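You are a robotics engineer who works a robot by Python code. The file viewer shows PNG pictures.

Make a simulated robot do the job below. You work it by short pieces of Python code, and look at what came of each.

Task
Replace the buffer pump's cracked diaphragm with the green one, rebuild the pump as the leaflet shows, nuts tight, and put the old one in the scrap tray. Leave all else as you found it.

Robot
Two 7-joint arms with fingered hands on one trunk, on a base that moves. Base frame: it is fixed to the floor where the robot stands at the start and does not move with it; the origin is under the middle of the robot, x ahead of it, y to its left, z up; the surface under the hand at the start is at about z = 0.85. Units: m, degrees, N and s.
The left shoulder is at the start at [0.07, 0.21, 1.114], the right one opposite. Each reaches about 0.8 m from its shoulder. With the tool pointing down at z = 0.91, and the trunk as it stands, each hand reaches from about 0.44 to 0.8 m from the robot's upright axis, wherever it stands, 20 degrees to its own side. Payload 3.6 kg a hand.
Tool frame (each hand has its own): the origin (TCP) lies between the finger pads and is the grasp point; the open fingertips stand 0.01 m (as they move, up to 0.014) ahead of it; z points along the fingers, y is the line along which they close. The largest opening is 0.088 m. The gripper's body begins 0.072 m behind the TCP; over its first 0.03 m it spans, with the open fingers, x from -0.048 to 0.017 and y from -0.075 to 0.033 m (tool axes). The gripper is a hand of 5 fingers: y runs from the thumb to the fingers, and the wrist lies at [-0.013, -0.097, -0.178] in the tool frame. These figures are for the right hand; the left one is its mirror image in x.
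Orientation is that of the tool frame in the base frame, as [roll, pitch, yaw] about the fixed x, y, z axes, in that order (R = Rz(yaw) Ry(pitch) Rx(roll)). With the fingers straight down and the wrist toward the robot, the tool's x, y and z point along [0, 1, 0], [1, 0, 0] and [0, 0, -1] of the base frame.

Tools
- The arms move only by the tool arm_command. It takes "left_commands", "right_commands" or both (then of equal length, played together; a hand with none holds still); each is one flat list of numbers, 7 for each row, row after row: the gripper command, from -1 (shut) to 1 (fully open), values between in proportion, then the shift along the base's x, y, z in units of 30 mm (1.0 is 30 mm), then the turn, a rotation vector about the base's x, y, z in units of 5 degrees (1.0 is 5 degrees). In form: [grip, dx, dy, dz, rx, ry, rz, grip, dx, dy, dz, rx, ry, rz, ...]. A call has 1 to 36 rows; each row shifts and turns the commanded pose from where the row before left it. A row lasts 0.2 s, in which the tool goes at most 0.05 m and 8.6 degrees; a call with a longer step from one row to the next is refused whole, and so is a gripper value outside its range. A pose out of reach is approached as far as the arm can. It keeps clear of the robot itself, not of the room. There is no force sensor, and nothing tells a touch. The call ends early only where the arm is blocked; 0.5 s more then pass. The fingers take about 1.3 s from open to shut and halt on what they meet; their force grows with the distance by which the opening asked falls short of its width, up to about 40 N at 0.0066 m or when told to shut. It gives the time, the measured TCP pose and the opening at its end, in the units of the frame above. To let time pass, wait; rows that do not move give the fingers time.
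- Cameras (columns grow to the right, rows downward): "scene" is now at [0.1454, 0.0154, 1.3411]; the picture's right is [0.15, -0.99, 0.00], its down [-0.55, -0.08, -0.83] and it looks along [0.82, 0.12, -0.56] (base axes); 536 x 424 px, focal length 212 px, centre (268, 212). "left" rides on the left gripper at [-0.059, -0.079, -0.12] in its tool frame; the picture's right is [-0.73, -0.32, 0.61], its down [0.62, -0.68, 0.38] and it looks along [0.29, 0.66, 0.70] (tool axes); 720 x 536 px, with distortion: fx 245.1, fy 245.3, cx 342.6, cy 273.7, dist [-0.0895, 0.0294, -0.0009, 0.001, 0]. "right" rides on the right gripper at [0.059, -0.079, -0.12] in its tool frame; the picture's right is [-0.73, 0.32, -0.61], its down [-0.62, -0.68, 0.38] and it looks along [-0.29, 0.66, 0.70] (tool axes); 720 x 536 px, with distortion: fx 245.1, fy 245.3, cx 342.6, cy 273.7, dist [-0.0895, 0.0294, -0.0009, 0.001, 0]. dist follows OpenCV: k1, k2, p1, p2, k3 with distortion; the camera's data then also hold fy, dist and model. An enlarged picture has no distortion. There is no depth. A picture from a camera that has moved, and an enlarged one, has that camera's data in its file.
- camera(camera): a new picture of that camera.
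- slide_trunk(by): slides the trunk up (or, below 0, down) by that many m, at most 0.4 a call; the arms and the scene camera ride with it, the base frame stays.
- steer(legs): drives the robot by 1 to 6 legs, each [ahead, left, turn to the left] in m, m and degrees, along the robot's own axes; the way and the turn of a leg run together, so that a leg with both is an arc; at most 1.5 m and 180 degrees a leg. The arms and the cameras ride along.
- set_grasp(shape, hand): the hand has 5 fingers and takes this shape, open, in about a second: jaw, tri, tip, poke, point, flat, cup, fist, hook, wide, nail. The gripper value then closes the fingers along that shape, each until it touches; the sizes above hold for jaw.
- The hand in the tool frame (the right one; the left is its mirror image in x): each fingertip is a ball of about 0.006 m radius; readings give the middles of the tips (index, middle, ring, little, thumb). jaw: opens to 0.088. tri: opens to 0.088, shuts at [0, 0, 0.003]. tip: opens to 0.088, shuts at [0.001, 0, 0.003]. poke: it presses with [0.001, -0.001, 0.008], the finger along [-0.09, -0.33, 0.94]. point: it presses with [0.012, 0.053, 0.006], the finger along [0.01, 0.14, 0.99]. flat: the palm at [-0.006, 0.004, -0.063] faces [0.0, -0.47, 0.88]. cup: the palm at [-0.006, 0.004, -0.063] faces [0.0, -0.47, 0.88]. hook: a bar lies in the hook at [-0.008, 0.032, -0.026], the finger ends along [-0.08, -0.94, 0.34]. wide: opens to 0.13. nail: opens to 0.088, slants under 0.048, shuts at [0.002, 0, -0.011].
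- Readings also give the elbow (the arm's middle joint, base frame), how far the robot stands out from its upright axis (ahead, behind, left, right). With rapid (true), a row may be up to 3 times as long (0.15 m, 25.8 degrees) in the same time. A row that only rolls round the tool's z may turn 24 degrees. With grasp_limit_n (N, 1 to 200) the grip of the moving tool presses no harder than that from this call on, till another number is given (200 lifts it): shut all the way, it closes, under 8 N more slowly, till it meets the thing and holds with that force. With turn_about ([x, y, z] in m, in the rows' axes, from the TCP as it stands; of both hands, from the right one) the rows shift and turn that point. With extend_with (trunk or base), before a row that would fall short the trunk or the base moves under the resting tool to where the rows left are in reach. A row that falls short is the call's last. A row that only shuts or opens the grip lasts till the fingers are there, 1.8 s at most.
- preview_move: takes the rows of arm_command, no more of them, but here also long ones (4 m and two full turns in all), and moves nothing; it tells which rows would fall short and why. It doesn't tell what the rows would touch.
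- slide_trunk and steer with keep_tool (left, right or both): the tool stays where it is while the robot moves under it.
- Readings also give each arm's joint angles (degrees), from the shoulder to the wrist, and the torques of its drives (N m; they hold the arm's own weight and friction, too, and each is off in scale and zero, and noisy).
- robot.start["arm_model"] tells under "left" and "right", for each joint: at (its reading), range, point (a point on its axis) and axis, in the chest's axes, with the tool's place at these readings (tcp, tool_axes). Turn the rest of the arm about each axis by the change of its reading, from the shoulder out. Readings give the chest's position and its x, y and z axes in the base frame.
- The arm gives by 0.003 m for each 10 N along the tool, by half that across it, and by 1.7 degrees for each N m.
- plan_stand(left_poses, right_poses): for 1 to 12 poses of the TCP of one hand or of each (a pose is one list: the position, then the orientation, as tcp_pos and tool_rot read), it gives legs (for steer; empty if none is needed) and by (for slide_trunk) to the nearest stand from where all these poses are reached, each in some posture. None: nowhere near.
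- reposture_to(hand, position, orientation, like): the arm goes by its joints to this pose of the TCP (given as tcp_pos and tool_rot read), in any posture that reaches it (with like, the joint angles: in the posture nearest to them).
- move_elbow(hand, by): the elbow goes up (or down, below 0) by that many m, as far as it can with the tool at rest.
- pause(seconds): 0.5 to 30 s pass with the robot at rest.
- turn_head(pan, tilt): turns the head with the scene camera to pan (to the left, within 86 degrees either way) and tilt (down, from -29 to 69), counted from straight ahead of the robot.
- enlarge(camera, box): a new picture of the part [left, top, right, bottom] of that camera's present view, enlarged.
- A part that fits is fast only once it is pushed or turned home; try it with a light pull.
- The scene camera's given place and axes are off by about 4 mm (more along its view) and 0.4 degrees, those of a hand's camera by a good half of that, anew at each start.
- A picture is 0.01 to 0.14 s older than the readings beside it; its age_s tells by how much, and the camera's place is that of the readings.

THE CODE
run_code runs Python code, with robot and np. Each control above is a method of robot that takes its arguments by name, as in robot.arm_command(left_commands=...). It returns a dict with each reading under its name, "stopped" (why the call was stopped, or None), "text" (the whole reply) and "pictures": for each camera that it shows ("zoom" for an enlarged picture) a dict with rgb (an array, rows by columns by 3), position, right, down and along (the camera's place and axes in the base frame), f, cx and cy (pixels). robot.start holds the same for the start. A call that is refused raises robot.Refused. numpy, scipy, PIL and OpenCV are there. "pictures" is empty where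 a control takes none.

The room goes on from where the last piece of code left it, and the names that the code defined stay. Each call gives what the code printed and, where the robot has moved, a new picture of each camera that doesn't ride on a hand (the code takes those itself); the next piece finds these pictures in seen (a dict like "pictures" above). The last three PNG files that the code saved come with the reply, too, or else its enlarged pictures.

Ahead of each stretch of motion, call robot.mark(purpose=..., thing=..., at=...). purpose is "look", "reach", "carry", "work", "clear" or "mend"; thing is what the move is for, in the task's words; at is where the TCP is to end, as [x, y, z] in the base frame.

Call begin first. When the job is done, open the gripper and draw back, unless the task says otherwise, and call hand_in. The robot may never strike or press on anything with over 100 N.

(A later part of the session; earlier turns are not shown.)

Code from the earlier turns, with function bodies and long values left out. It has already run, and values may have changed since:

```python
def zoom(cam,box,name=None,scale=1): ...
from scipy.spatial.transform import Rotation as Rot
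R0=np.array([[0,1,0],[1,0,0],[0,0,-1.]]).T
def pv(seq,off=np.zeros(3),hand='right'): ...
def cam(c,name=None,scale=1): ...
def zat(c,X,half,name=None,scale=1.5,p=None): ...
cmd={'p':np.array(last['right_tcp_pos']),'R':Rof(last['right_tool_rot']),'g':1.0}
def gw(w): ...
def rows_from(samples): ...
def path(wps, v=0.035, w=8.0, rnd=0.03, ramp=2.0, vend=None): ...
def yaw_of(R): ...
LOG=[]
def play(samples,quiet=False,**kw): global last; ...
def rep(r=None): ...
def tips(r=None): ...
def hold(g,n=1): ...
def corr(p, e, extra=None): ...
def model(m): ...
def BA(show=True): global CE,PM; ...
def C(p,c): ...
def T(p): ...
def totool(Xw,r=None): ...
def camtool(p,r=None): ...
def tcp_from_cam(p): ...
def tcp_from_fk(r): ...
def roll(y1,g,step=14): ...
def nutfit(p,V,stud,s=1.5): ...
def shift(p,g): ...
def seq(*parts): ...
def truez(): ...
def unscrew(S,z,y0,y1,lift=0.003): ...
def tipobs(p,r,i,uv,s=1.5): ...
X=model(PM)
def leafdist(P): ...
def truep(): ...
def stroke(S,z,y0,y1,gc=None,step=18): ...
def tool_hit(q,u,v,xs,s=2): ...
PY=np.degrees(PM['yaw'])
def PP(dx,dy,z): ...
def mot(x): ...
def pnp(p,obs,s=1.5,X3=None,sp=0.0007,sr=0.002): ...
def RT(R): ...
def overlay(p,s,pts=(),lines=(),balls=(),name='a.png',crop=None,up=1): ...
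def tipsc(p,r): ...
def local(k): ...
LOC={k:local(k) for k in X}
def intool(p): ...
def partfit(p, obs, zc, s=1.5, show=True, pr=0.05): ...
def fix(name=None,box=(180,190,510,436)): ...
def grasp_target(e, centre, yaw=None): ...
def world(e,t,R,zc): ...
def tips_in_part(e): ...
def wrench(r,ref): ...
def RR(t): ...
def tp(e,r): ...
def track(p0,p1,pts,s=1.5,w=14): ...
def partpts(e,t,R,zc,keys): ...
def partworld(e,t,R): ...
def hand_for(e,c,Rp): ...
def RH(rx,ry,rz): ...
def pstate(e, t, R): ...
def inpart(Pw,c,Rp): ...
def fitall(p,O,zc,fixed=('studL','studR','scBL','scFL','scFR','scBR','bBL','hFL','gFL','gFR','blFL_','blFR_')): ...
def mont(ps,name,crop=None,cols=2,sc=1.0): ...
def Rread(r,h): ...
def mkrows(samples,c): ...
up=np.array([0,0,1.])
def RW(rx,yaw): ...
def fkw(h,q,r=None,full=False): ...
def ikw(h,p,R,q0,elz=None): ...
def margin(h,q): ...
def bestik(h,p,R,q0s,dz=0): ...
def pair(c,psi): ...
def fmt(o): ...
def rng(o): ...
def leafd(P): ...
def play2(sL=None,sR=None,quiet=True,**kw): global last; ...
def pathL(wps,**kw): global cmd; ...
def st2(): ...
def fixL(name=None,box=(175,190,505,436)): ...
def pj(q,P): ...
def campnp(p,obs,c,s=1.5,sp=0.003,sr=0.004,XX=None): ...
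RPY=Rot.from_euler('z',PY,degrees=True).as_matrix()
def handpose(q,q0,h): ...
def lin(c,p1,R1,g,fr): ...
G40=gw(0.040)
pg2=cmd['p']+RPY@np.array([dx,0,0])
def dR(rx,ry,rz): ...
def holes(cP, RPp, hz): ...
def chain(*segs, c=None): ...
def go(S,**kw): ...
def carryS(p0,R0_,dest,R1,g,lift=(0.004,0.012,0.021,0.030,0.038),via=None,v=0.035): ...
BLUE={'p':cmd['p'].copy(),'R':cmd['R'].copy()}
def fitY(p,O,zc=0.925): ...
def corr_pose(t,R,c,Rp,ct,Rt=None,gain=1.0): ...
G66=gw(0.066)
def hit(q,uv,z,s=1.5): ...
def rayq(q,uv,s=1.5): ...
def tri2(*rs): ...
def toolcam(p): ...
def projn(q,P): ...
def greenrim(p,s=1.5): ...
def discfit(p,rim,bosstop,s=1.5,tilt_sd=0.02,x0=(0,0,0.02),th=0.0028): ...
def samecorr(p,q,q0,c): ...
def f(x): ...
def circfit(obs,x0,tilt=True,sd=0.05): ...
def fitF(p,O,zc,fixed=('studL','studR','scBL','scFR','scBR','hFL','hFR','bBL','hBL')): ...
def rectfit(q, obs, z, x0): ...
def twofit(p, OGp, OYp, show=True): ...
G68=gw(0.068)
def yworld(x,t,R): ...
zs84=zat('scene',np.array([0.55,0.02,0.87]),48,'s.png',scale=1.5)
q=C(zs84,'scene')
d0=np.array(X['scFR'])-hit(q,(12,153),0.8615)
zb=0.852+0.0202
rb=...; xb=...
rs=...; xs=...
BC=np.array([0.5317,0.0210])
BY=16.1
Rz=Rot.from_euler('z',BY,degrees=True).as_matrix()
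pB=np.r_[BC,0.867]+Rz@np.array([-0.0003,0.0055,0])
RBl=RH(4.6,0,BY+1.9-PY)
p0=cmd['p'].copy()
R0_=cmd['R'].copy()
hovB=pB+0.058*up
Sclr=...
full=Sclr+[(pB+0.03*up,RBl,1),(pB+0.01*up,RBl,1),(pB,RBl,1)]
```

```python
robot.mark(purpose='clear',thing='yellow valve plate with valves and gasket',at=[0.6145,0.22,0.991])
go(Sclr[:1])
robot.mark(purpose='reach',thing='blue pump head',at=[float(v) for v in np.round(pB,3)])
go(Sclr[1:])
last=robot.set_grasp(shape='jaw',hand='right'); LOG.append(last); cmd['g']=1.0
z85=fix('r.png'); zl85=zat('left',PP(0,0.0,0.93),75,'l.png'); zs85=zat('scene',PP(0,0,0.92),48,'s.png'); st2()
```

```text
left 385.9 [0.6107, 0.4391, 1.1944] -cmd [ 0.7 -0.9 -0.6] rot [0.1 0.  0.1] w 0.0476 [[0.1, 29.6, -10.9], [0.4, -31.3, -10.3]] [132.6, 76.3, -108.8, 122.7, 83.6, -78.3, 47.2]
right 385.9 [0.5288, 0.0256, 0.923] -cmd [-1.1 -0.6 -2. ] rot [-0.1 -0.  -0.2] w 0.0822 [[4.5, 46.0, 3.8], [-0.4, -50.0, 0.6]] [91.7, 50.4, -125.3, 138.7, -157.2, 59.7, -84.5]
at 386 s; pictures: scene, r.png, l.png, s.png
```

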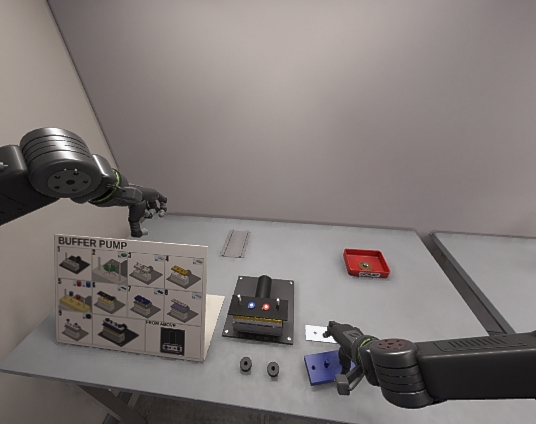

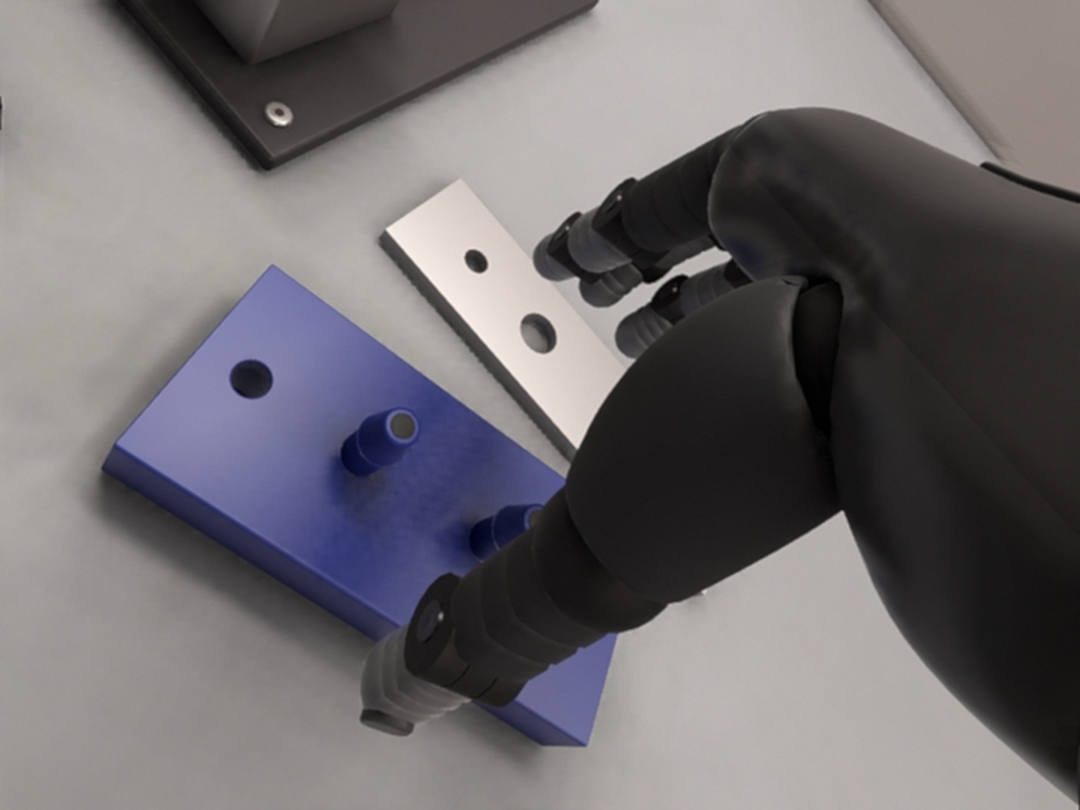

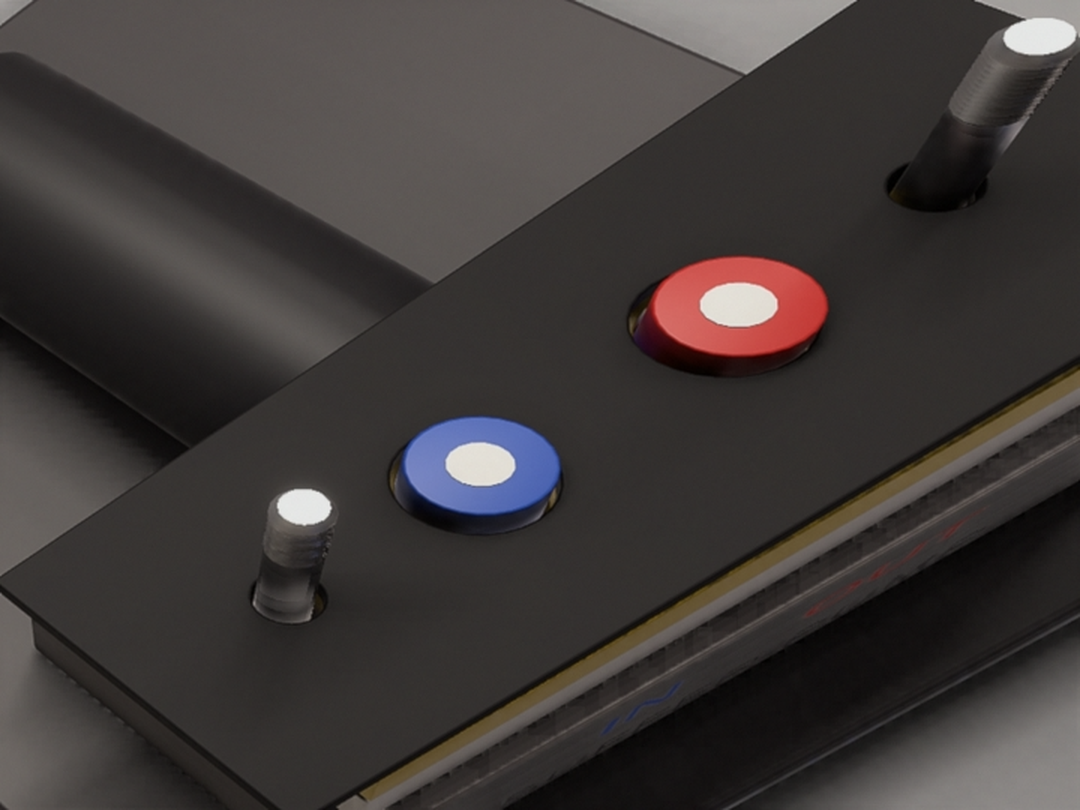

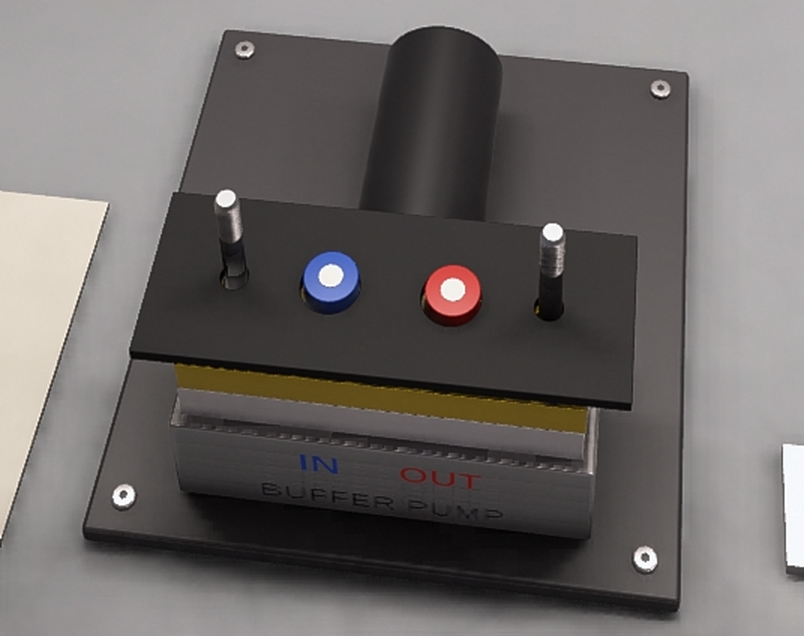

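```python
zoom('scene',[52,270,142,341],'a.png',2); zoom('scene',[120,275,210,360],'b.png',2); zoom('scene',[52,232,212,300],'c.png',2)
q,t,R=pnp(z85,{'scFR':(278,113)})
xb2,rb=rectfit(q,[((0.0283,0.0654,0),(273,265)),((-0.0283,-0.0654,0),(586,745)),((-0.0283,0.0654,0),(116,443)),((0,0.0518,0),(251,379)),((-0.0283,0.0654,-0.0202),(102,470)),((-0.0283,-0.0654,-0.0202),(541,745)),((0,0.0198,0.0244),(402,426))],0.8715,[0.53,0.02,15])
print(xb2,rb)
for z in (0.869,0.870,0.871,0.872,0.873,0.874):
    print(z,rectfit(q,[((0.0283,0.0654,0),(273,265)),((-0.0283,-0.0654,0),(586,745)),((-0.0283,0.0654,0),(116,443)),((0,0.0518,0),(251,379)),((-0.0283,0.0654,-0.0202),(102,470)),((-0.0283,-0.0654,-0.0202),(541,745)),((0,0.0198,0.0244),(402,426))],z,[0.53,0.02,15]))
```

```text
pnp rms px 1.3 corr [ 0.4357  0.993   0.7816  1.8497 -1.5017  0.6539] tcp [0.529  0.0267 0.9238] -cmd [-0.8916  0.5357 -1.2095] rot [-0.0555 -0.1471 -0.2341]
[ 0.5312  0.0198 16.0973] 1.0640396715461173
0.869 (array([ 0.532 ,  0.0197, 15.9746]), np.float64(1.6760435677940515))
0.87 (array([ 0.5317,  0.0197, 16.023 ]), np.float64(0.9544675497458264))
0.871 (array([ 0.5314,  0.0198, 16.0723]), np.float64(0.8006836971350608))
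0.872 (array([ 0.5311,  0.0198, 16.1225]), np.float64(1.4314532164752651))
0.873 (array([ 0.5307,  0.0199, 16.1736]), np.float64(2.2772863544944477))
0.874 (array([ 0.5304,  0.0199, 16.2256]), np.float64(3.1787815217538045))
at 386 s; pictures: a.png, b.png, c.png
```

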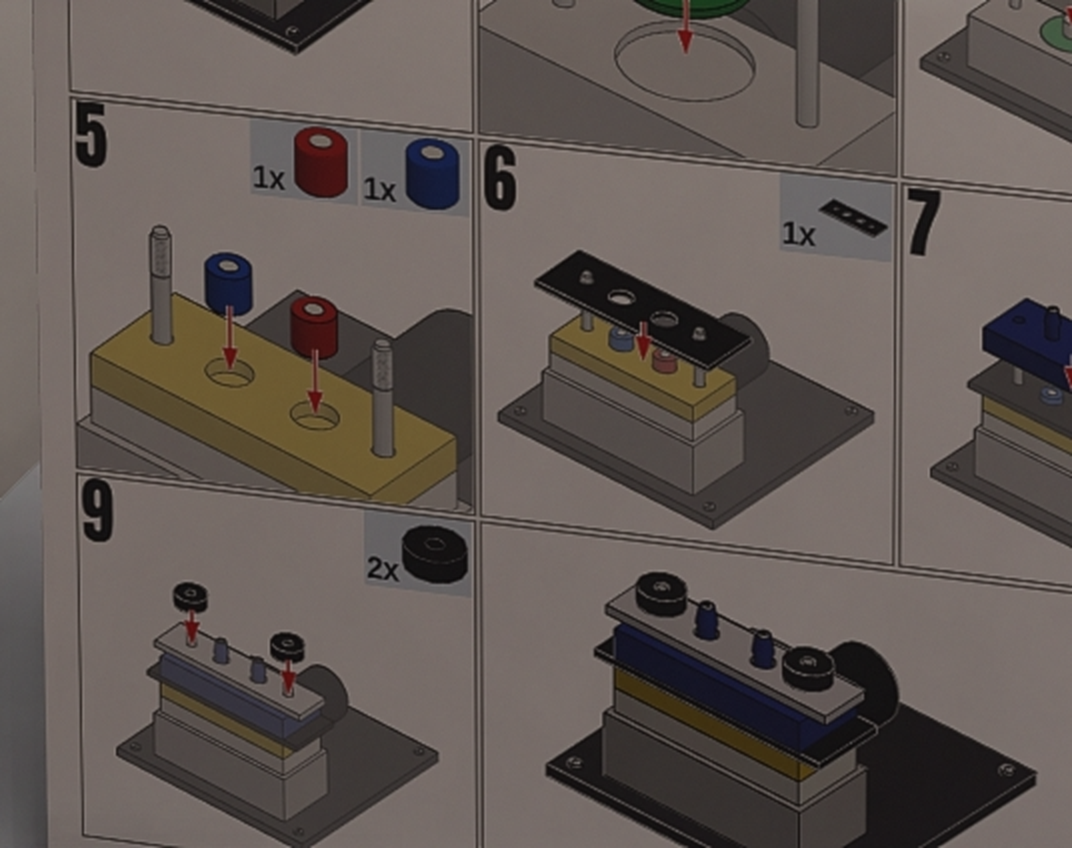

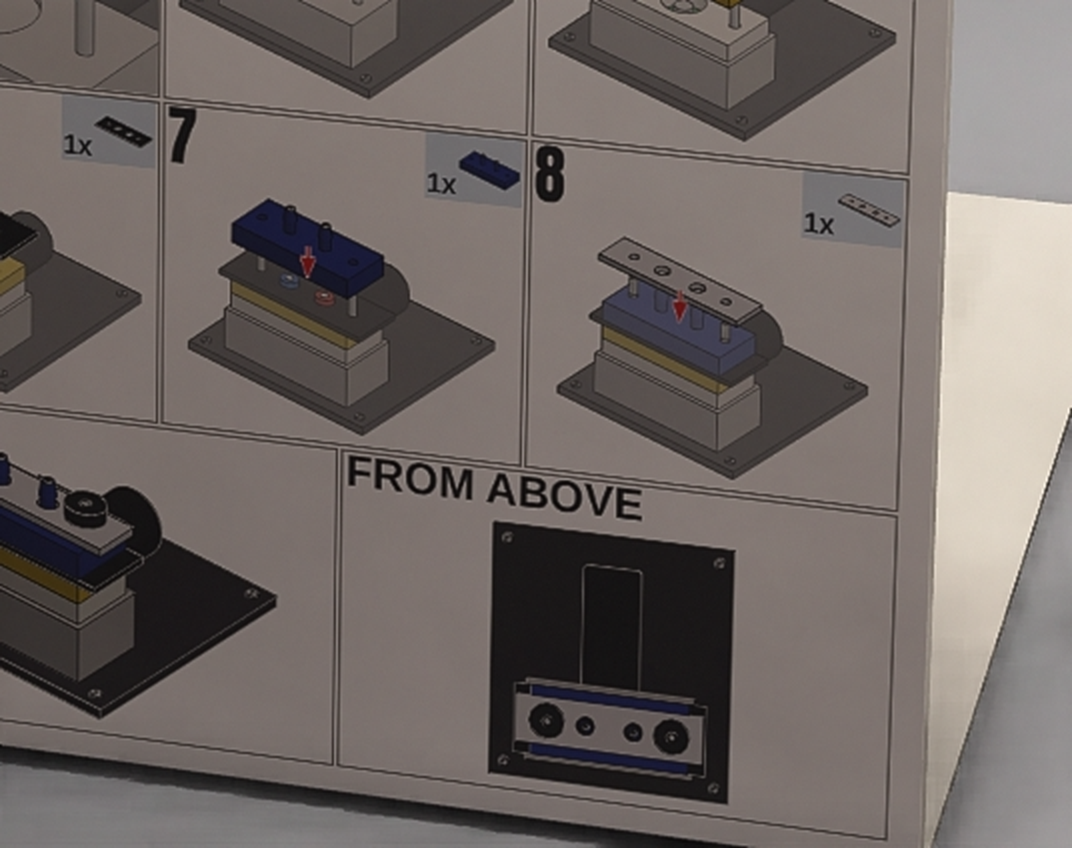

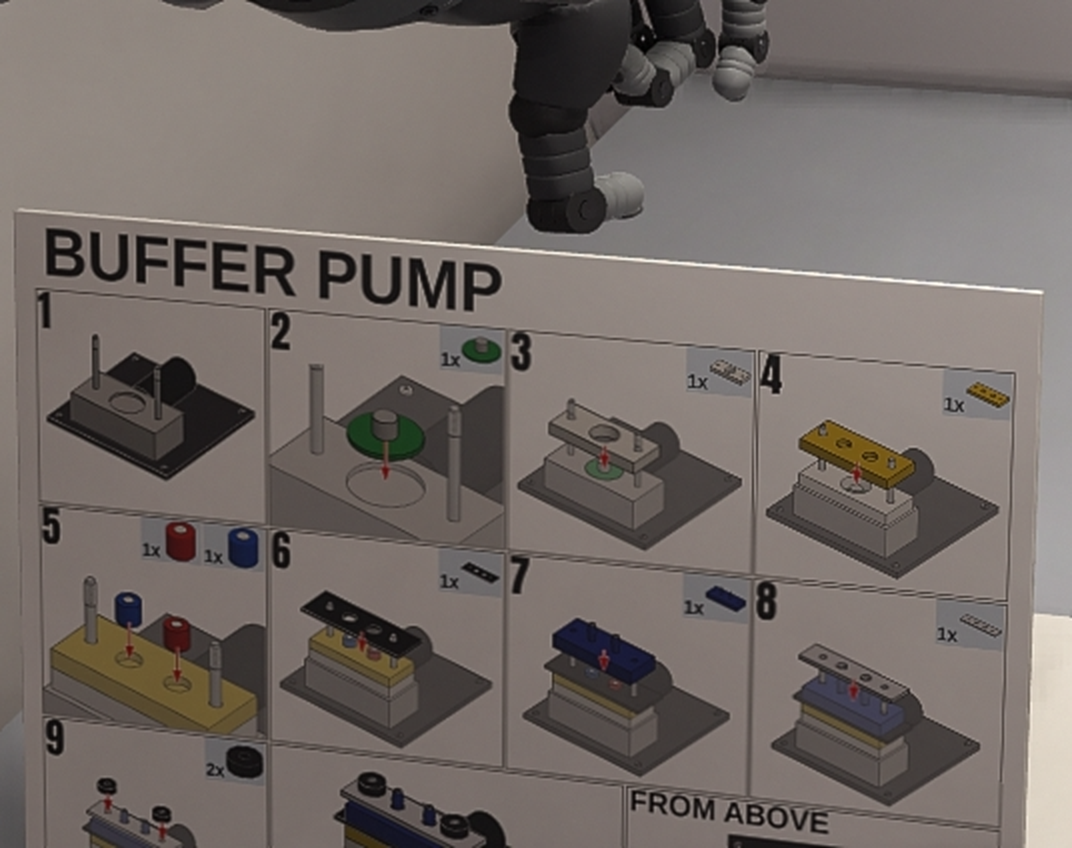

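```python
pB=np.array([0.5305,0.0247,0.8657])
robot.mark(purpose='reach',thing='blue pump head',at=[0.53,0.025,0.864])
S=path([(pB+0.02*up,RBl,gw(0.072)),(pB,RBl,gw(0.070))],v=0.02)
go(S)
go([(pB,RBl,G40)],grasp_limit_n=15)
z86=fix('r.png'); st2(); print(np.round(np.array(last['right_fingertips'])*1000,1))
```

```text
left 389.0 [0.6108, 0.439, 1.1945] -cmd [ 0.8 -1.  -0.5] rot [0.1 0.  0.1] w 0.0476 [[0.1, 29.6, -10.9], [0.4, -31.3, -10.3]] [130.3, 76.4, -106.1, 122.7, 83.4, -79.0, 47.1]
right 389.0 [0.5304, 0.024, 0.8637] -cmd [-0.1 -0.7 -2. ] rot [ 0.2  0.2 -0.1] w 0.055 [[4.8, 34.7, 4.4], [1.0, -31.2, 2.9]] [53.9, 55.1, -94.6, 131.3, -163.8, 61.3, -103.4]
[[  4.8  34.7   4.4]
 [-10.1  33.4   2.9]
 [-23.7  33.1  -0.6]
 [-35.9  32.  -10.9]
 [  1.  -31.2   2.9]]
at 389 s; pictures: scene, r.png
```

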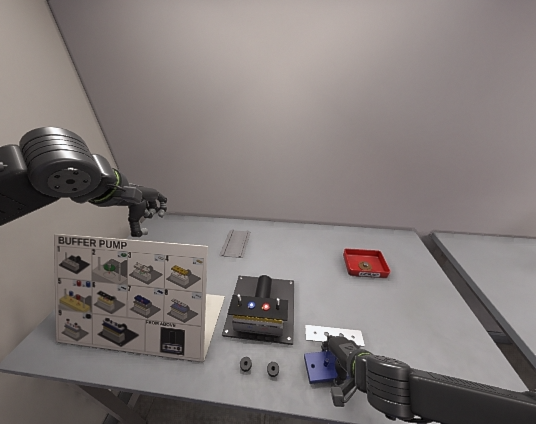

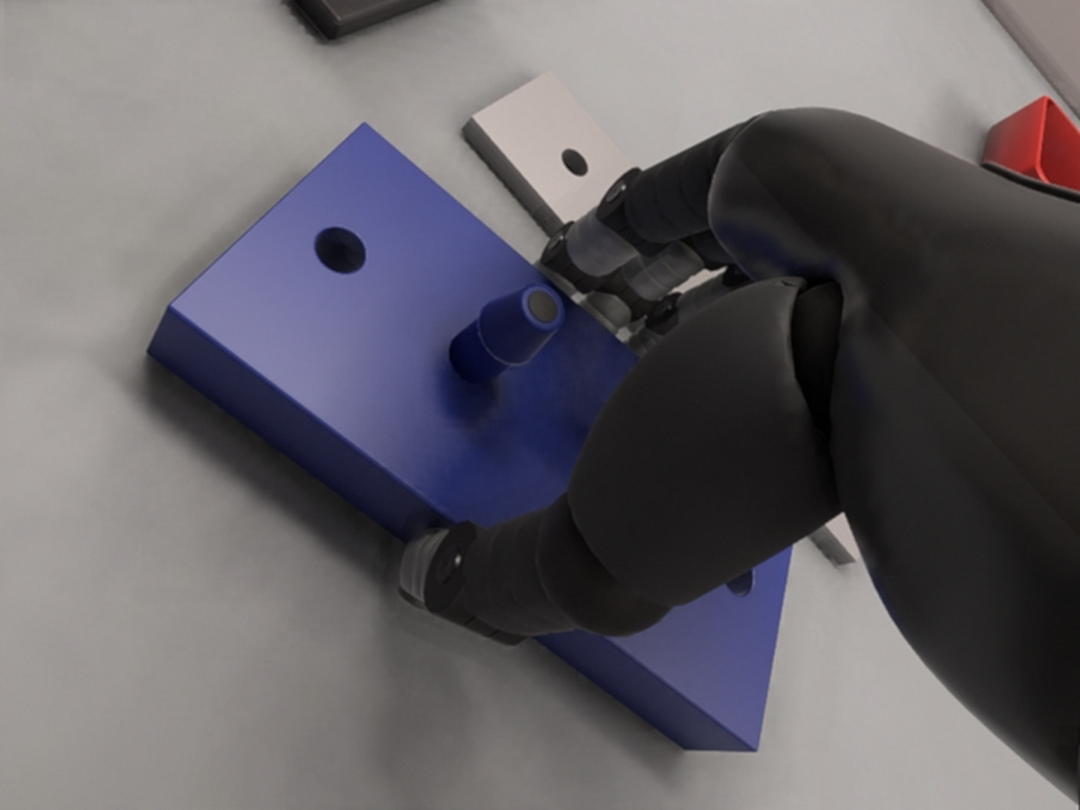

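```python
OB={'blBL':(364,122),'blFL':(169,305),'blbFL':(146,351),'blFR':(758,750),'blbFR':(686,749),'barbL':(542,305),'bhL_':(340,250)}
LOC['bhL_']=np.array([0,0.0518,0.9553]); LOC['bhR_']=np.array([0,-0.0518,0.9553])
e86=partfit(z86,OB,0.9452,pr=0.2)
def tool_for(e,c,Rp):
    Rh=Rp@Rot.from_rotvec(e[3:]).as_matrix().T
    return c-Rh@e[:3],Rh@R0
tt,Rt=tool_for(e86,PP(0,0,0.9763+0.0101+0.007),RPY)
print(tt,np.degrees(Rot.from_matrix(RPY.T@Rt@R0.T).as_rotvec()))
print(np.round((np.array(last['right_fingertips'])@R0.T-e86[:3])@Rot.from_rotvec(e86[3:]).as_matrix()*1000,1).tolist())
pHb=tt+np.array([0.0003,-0.0002,0.0018]); RHb=Rt
p0=cmd['p'].copy()
S=[(p0+d*up,RBl,G40) for d in(0.003,0.010,0.022)]
S+=chain(([(np.array([0.538,0.045,0.985]),RH(4.6,0,14),G40),(np.array([0.58,0.135,1.018]),RH(4.6,0,7),G40),(pHb+0.012*up,RHb,G40),(pHb,RHb,G40)],dict(v=0.034,rnd=0.035)),c={'p':S[-1][0],'R':RBl,'g':G40})
for s in S: print(np.round(s[0],4))
print(robot.preview_move(right_commands=mkrows(S,cmd))['text'][:200])
```

```text
in hand mm [ 1.468  -5.0882 -3.6959] deg [-5.227  -0.5464 -4.4507] rms 0.6847036621753093
[0.6149 0.2254 0.9976] [5.227  0.5464 4.4507]
[[32.4, 12.5, 0.0], [32.2, -2.6, 0.1], [33.0, -16.4, 2.4], [33.0, -29.5, 11.5], [-33.0, 3.4, 1.5]]
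[0.5305 0.0247 0.8687]
[0.5305 0.0247 0.8757]
[0.5305 0.0247 0.8877]
[0.5311 0.0263 0.8953]
[0.5329 0.0311 0.9183]
[0.5352 0.0375 0.9489]
[0.5396 0.0479 0.9754]
[0.5485 0.0675 0.9927]
[0.5609 0.094  1.003 ]
[0.5734 0.1212 1.0119]
[0.5854 0.1492 1.0159]
[0.5968 0.1781 1.0148]
[0.6082 0.2072 1.0127]
[0.6152 0.2251 1.0071]
[0.6152 0.2252 0.9994]
every row is in reach
right fingertips at the last pose, as now bent (base frame): [[0.649, 0.234, 0.993], [0.65, 0.219, 0.993], [0.65, 0.206, 0.995], [0.651, 0.192, 1.004], [0.584, 0.223, 0.994]]
at 389 s; pictures: scene
```

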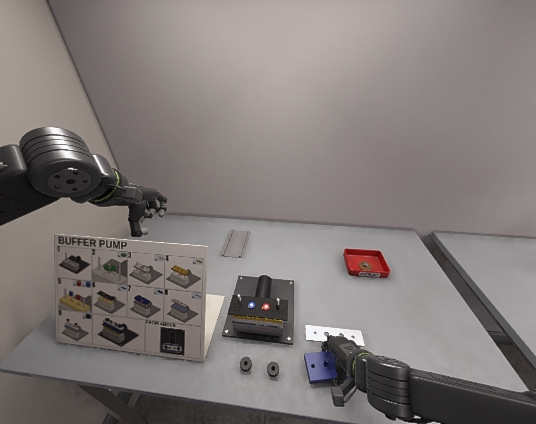

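```python
robot.mark(purpose='carry',thing='blue pump head',at=[0.615,0.225,0.998])
go(S); refT=last
z87=fix('r.png'); zl87=zat('left',PP(0,0.02,0.98),65,'l.png'); st2(); print(np.round(np.array(last['right_fingertips'])*1000,1).tolist())
print(track(z86,z87,OB))
```

```text
left 392.6 [0.6099, 0.4393, 1.1951] -cmd [-0.1 -0.7  0.1] rot [-0.   0.   0.1] w 0.0476 [[0.1, 29.6, -10.9], [0.4, -31.3, -10.3]] [130.9, 76.6, -107.3, 123.2, 83.0, -78.5, 47.5]
right 392.6 [0.615, 0.2262, 0.9968] -cmd [-0.2  1.  -2.6] rot [ 0.1 -0.  -0.1] w 0.0554 [[4.9, 33.9, 4.4], [-0.2, -32.1, 3.3]] [98.9, 8.1, -110.0, 107.2, -126.5, 70.1, -73.2]
[[4.9, 33.9, 4.4], [-8.6, 33.4, 2.3], [-23.7, 33.1, -0.6], [-36.0, 31.4, -10.1], [-0.2, -32.1, 3.3]]
{'blBL': (370.2, 116.9), 'blFR': (745.0, 747.1), 'blbFR': (693.9, 745.1), 'barbL': (555.0, 315.0), 'bhL_': (360.3, 242.6)}
at 393 s; pictures: scene, r.png, l.png
```

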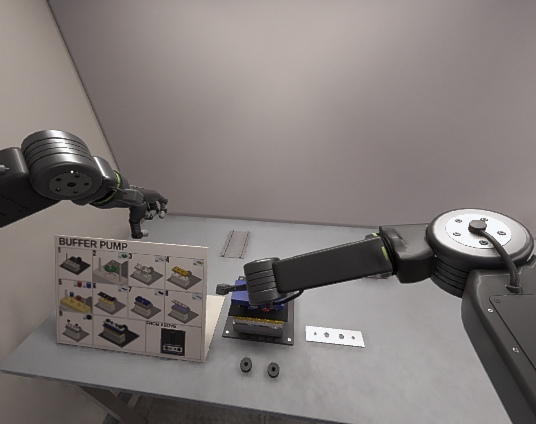

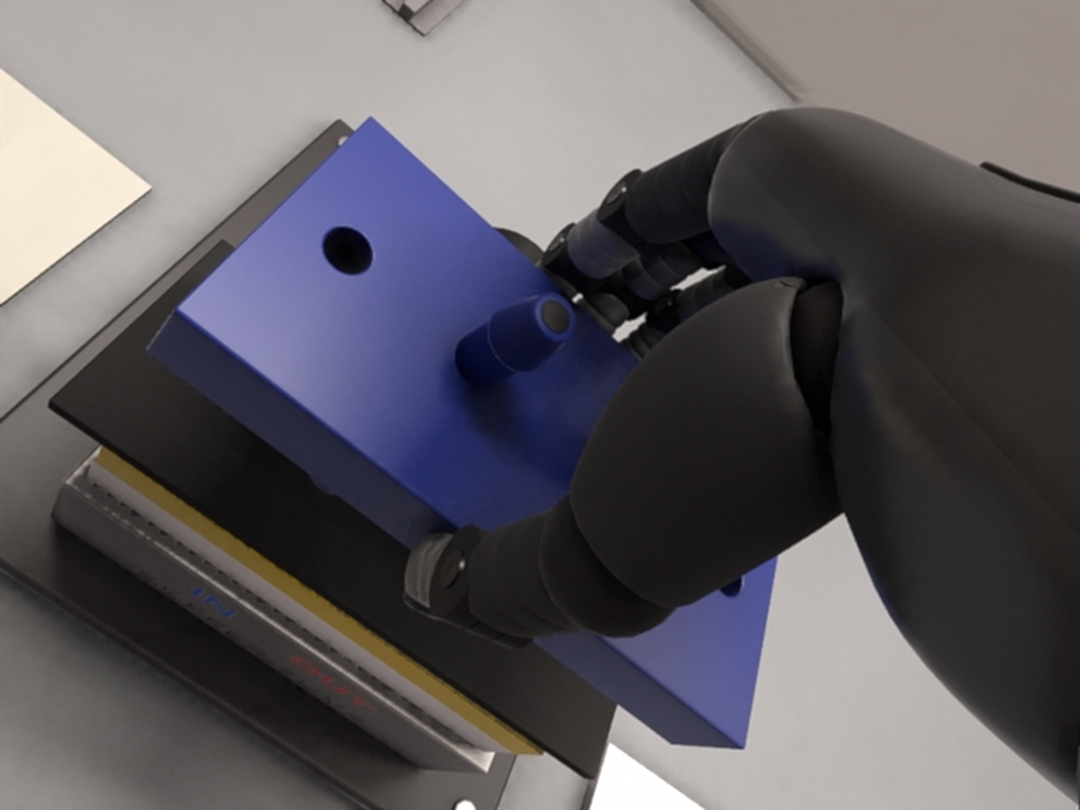

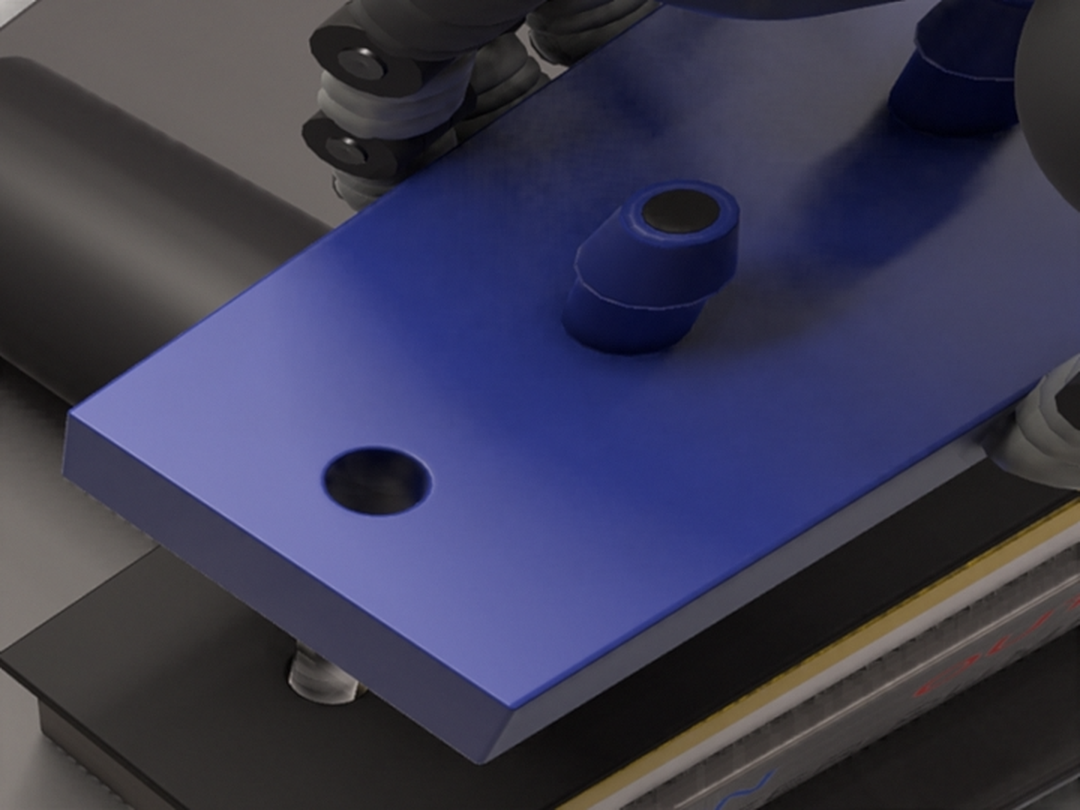

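```python
O87={'blBL':(371,116),'blFL':(177,309),'blbFL':(148,349),'blFR':(744,748),'blbFR':(671,743),'barbL':(555,315),'bhL_':(347,251)}
e87=partfit(z87,O87,0.9452,pr=0.2)
qr,t_,R_=pnp(z87,{'hFL':(63,484),'hFR':(487,771),'bBL':(340,119),'scFR':(464,807)})
cP,RPp=partworld(e87,t_,R_)
holes(cP,RPp,0.0101); print(np.degrees(Rot.from_matrix(RPY.T@RPp).as_rotvec()))
# left camera: tie it to the studs in the earlier picture, carry over by static points
ql0,_=campnp(zl85,{'studL':(304,507),'studR':(1039,37)},'left')
XX={'gBL':hit(ql0,(0,579),0.9351),'hBL':hit(ql0,(33,625),0.901),'sb':hit(ql0,(288,622),0.9351)}
print(XX, X['gBL'],X['hBL'])
ql,_=campnp(zl87,{'gBL':(0,653),'hBL':(39,705),'sb':(328,704)},'left',XX=XX,sp=0.001,sr=0.001)
for k,u in {'blBL':(69,412),'blFL':(513,709),'blbFL':(481,765),'bhL_':(377,481),'barbL':(681,210)}.items():
    P,err=tri2(rayq(ql,u),rayq(qr,O87[k])); M=cP+RPp@(np.array(LOC[k])-[0,0,0.9452])
    print(k,'tri - fit',np.round((P-M)*1000,1),err)
```

```text
in hand mm [ 1.4932 -5.6063 -4.2842] deg [-1.6257 -1.2334 -3.5054] rms 0.7535035505542815
pnp rms px 1.9 corr [ 0.2894  0.0877  0.8757 -0.1609 -0.335  -1.2443] tcp [0.6153 0.2254 0.9984] -cmd [ 0.0956  0.1709 -0.9203] rot [ 0.0038 -0.0139 -0.122 ]
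L top [-0.4 -1.3] bottom [-0.2  0. ] z bottom 986.8
R top [ 1.1 -1. ] bottom [1.3 0.2] z bottom 980.3
[ 3.6328 -0.6064  0.7771]
left corr mm [-0.2  0.7  0.1] deg [ 0.02  0.01 -0.02] res {'studL': [-0.0, -0.0], 'studR': [0.0, 0.0]}
{'gBL': array([0.6424, 0.3006, 0.9351]), 'hBL': array([0.6415, 0.2962, 0.901 ]), 'sb': array([0.6116, 0.276 , 0.9351])} [0.6435 0.3006 0.9351] [0.6489 0.2904 0.901 ]
left corr mm [-0.2  0.3 -0.4] deg [0.02 0.01 0.02] res {'gBL': [1.0, 0.7], 'hBL': [-0.7, 1.0], 'sb': [-0.2, -1.4]}
blBL tri - fit [ 0.4  0.3 -0.5] [0.26, 0.26]
blFL tri - fit [-0.1 -0.1 -0.4] [0.24, 0.24]
blbFL tri - fit [-0.5  0.1  0.8] [0.29, 0.29]
bhL_ tri - fit [ 0.2 -0.  -0.7] [0.11, 0.11]
barbL tri - fit [ 0.6  0.  -0.6] [0.18, 0.18]
at 393 s; pictures: none, as the robot has not moved
```

```python
robot.mark(purpose='carry',thing='blue pump head',at=[0.615,0.226,0.982])
p1,R1=corr_pose(t_,R_,cP,dR(0.3,0,0)@RPp,PP(0,0,cP[2]-0.001))
print(p1-cmd['p'],np.degrees(Rot.from_matrix(R1@cmd['R'].T).as_rotvec()))
S=lin(cmd,p1,R1,G40,[0.5,1.0])+[(p1-d*up,R1,G40) for d in(0.002,0.006,0.011,0.015)]
go(S)
z88=fix('r.png'); zl88=zat('left',PP(0,0.02,0.97),65,'l.png'); st2(); print(np.round(wrench(last,refT),2))
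print(track(z87,z88,O87))
```

```text
[-0.0003  0.0008 -0.0013] [-3.9459  0.5171 -0.7755]
left 394.2 [0.6104, 0.4391, 1.1949] -cmd [ 0.4 -0.9 -0.1] rot [-0.   0.1  0.1] w 0.0476 [[0.1, 29.6, -10.9], [0.4, -31.3, -10.3]] [130.9, 76.5, -107.3, 123.2, 83.0, -78.5, 47.5]
right 394.2 [0.6152, 0.2267, 0.9812] -cmd [ 0.3  0.7 -1.8] rot [ 0.3  0.1 -0.1] w 0.0552 [[4.5, 34.2, 3.9], [0.8, -31.6, 2.7]] [98.0, 4.8, -111.4, 104.3, -125.1, 72.3, -73.8]
[-2.16  0.13 -0.37  0.03 -0.05 -0.1 ]
{'blBL': (344.5, 71.0), 'blFL': (178.1, 307.6), 'blbFL': (149.0, 347.9), 'blFR': (743.4, 748.3), 'blbFR': (670.7, 743.2), 'barbL': (555.8, 315.1)}
at 394 s; pictures: scene, r.png, l.png
```

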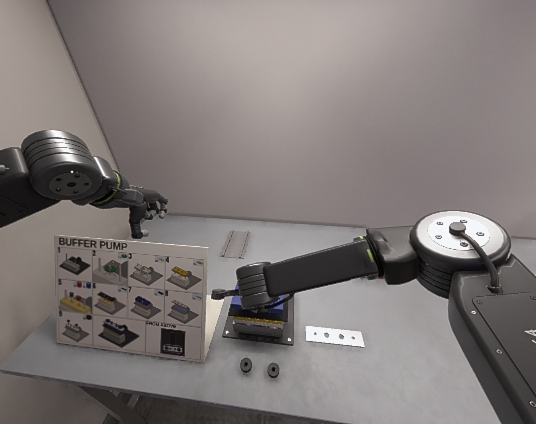

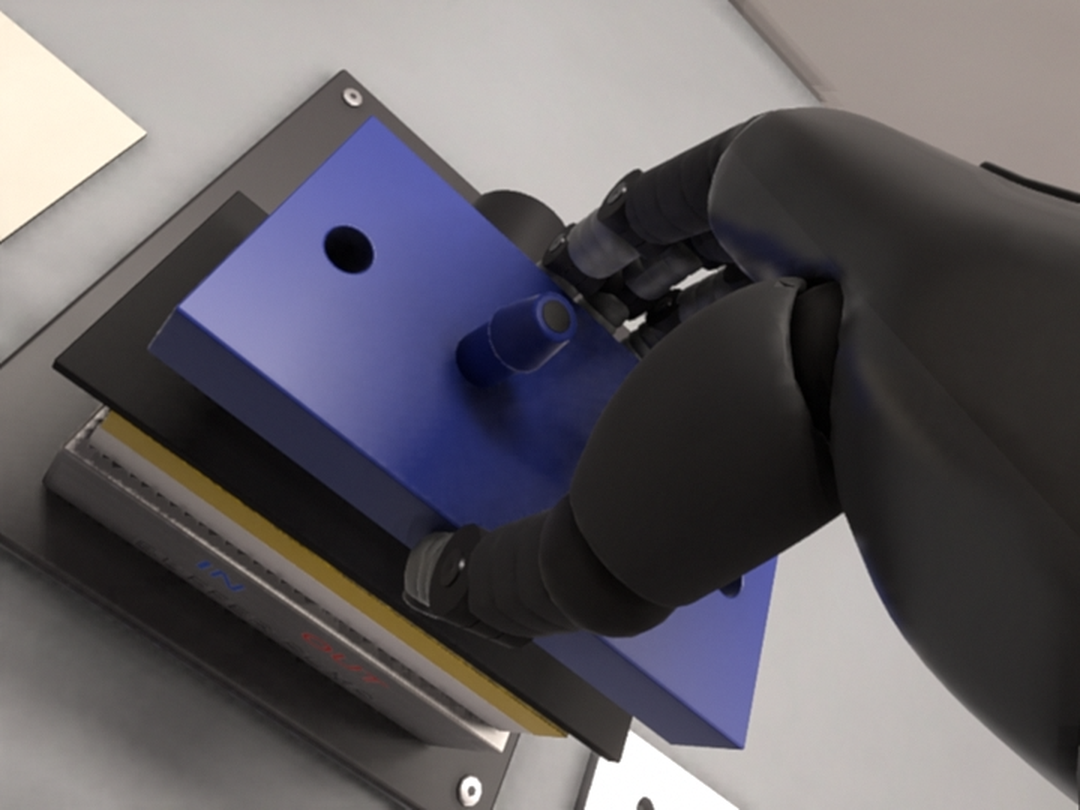

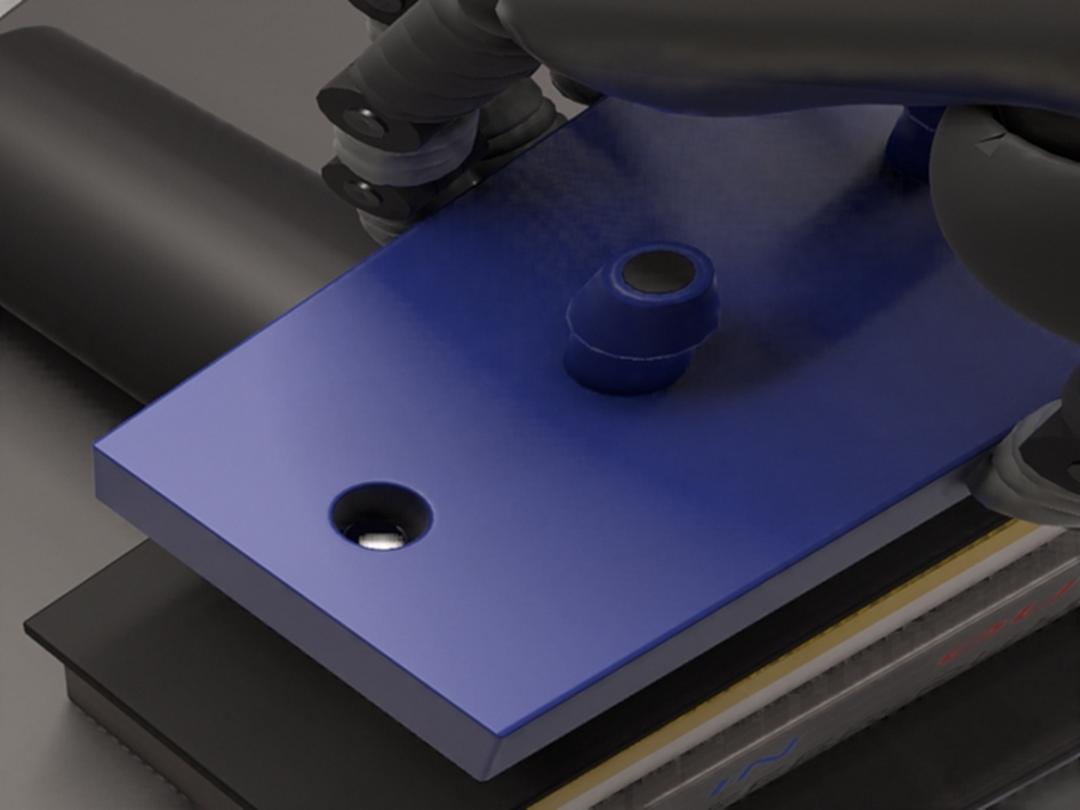

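```python
robot.mark(purpose='carry',thing='blue pump head',at=[0.615,0.226,0.949])
p0=cmd['p'].copy()+np.array([0,-0.0003,0]); R1=cmd['R'].copy()
S=[(p0-d*up,R1,G40) for d in(0.004,0.012,0.020,0.0255,0.029,0.0315,0.033)]
go(S)
z89=fix('r.png'); zl89=zat('left',PP(0,0.02,0.95),65,'l.png'); st2(); print(np.round(wrench(last,refT),2))
print(track(z88,z89,O87))
```

```text
left 396.1 [0.6101, 0.4392, 1.195] -cmd [ 0.1 -0.8  0. ] rot [-0.   0.   0.1] w 0.0476 [[0.1, 29.6, -10.9], [0.4, -31.3, -10.3]] [130.9, 76.6, -107.3, 123.2, 83.0, -78.5, 47.5]
right 396.1 [0.6134, 0.2244, 0.9482] -cmd [-1.5 -1.3 -1.8] rot [ 0.2 -0.1 -0.1] w 0.0493 [[5.2, 33.1, 3.3], [0.2, -29.0, 2.8]] [94.5, 3.8, -114.2, 102.4, -129.2, 70.8, -72.0]
[-4.85 -0.51 -3.69  0.01 -0.   -0.07]
{'blBL': (402.2, 71.0), 'blFL': (177.1, 311.0), 'blFR': (747.7, 750.4), 'blbFR': (702.2, 769.6), 'barbL': (555.8, 315.9)}
at 396 s; pictures: scene, r.png, l.png
```

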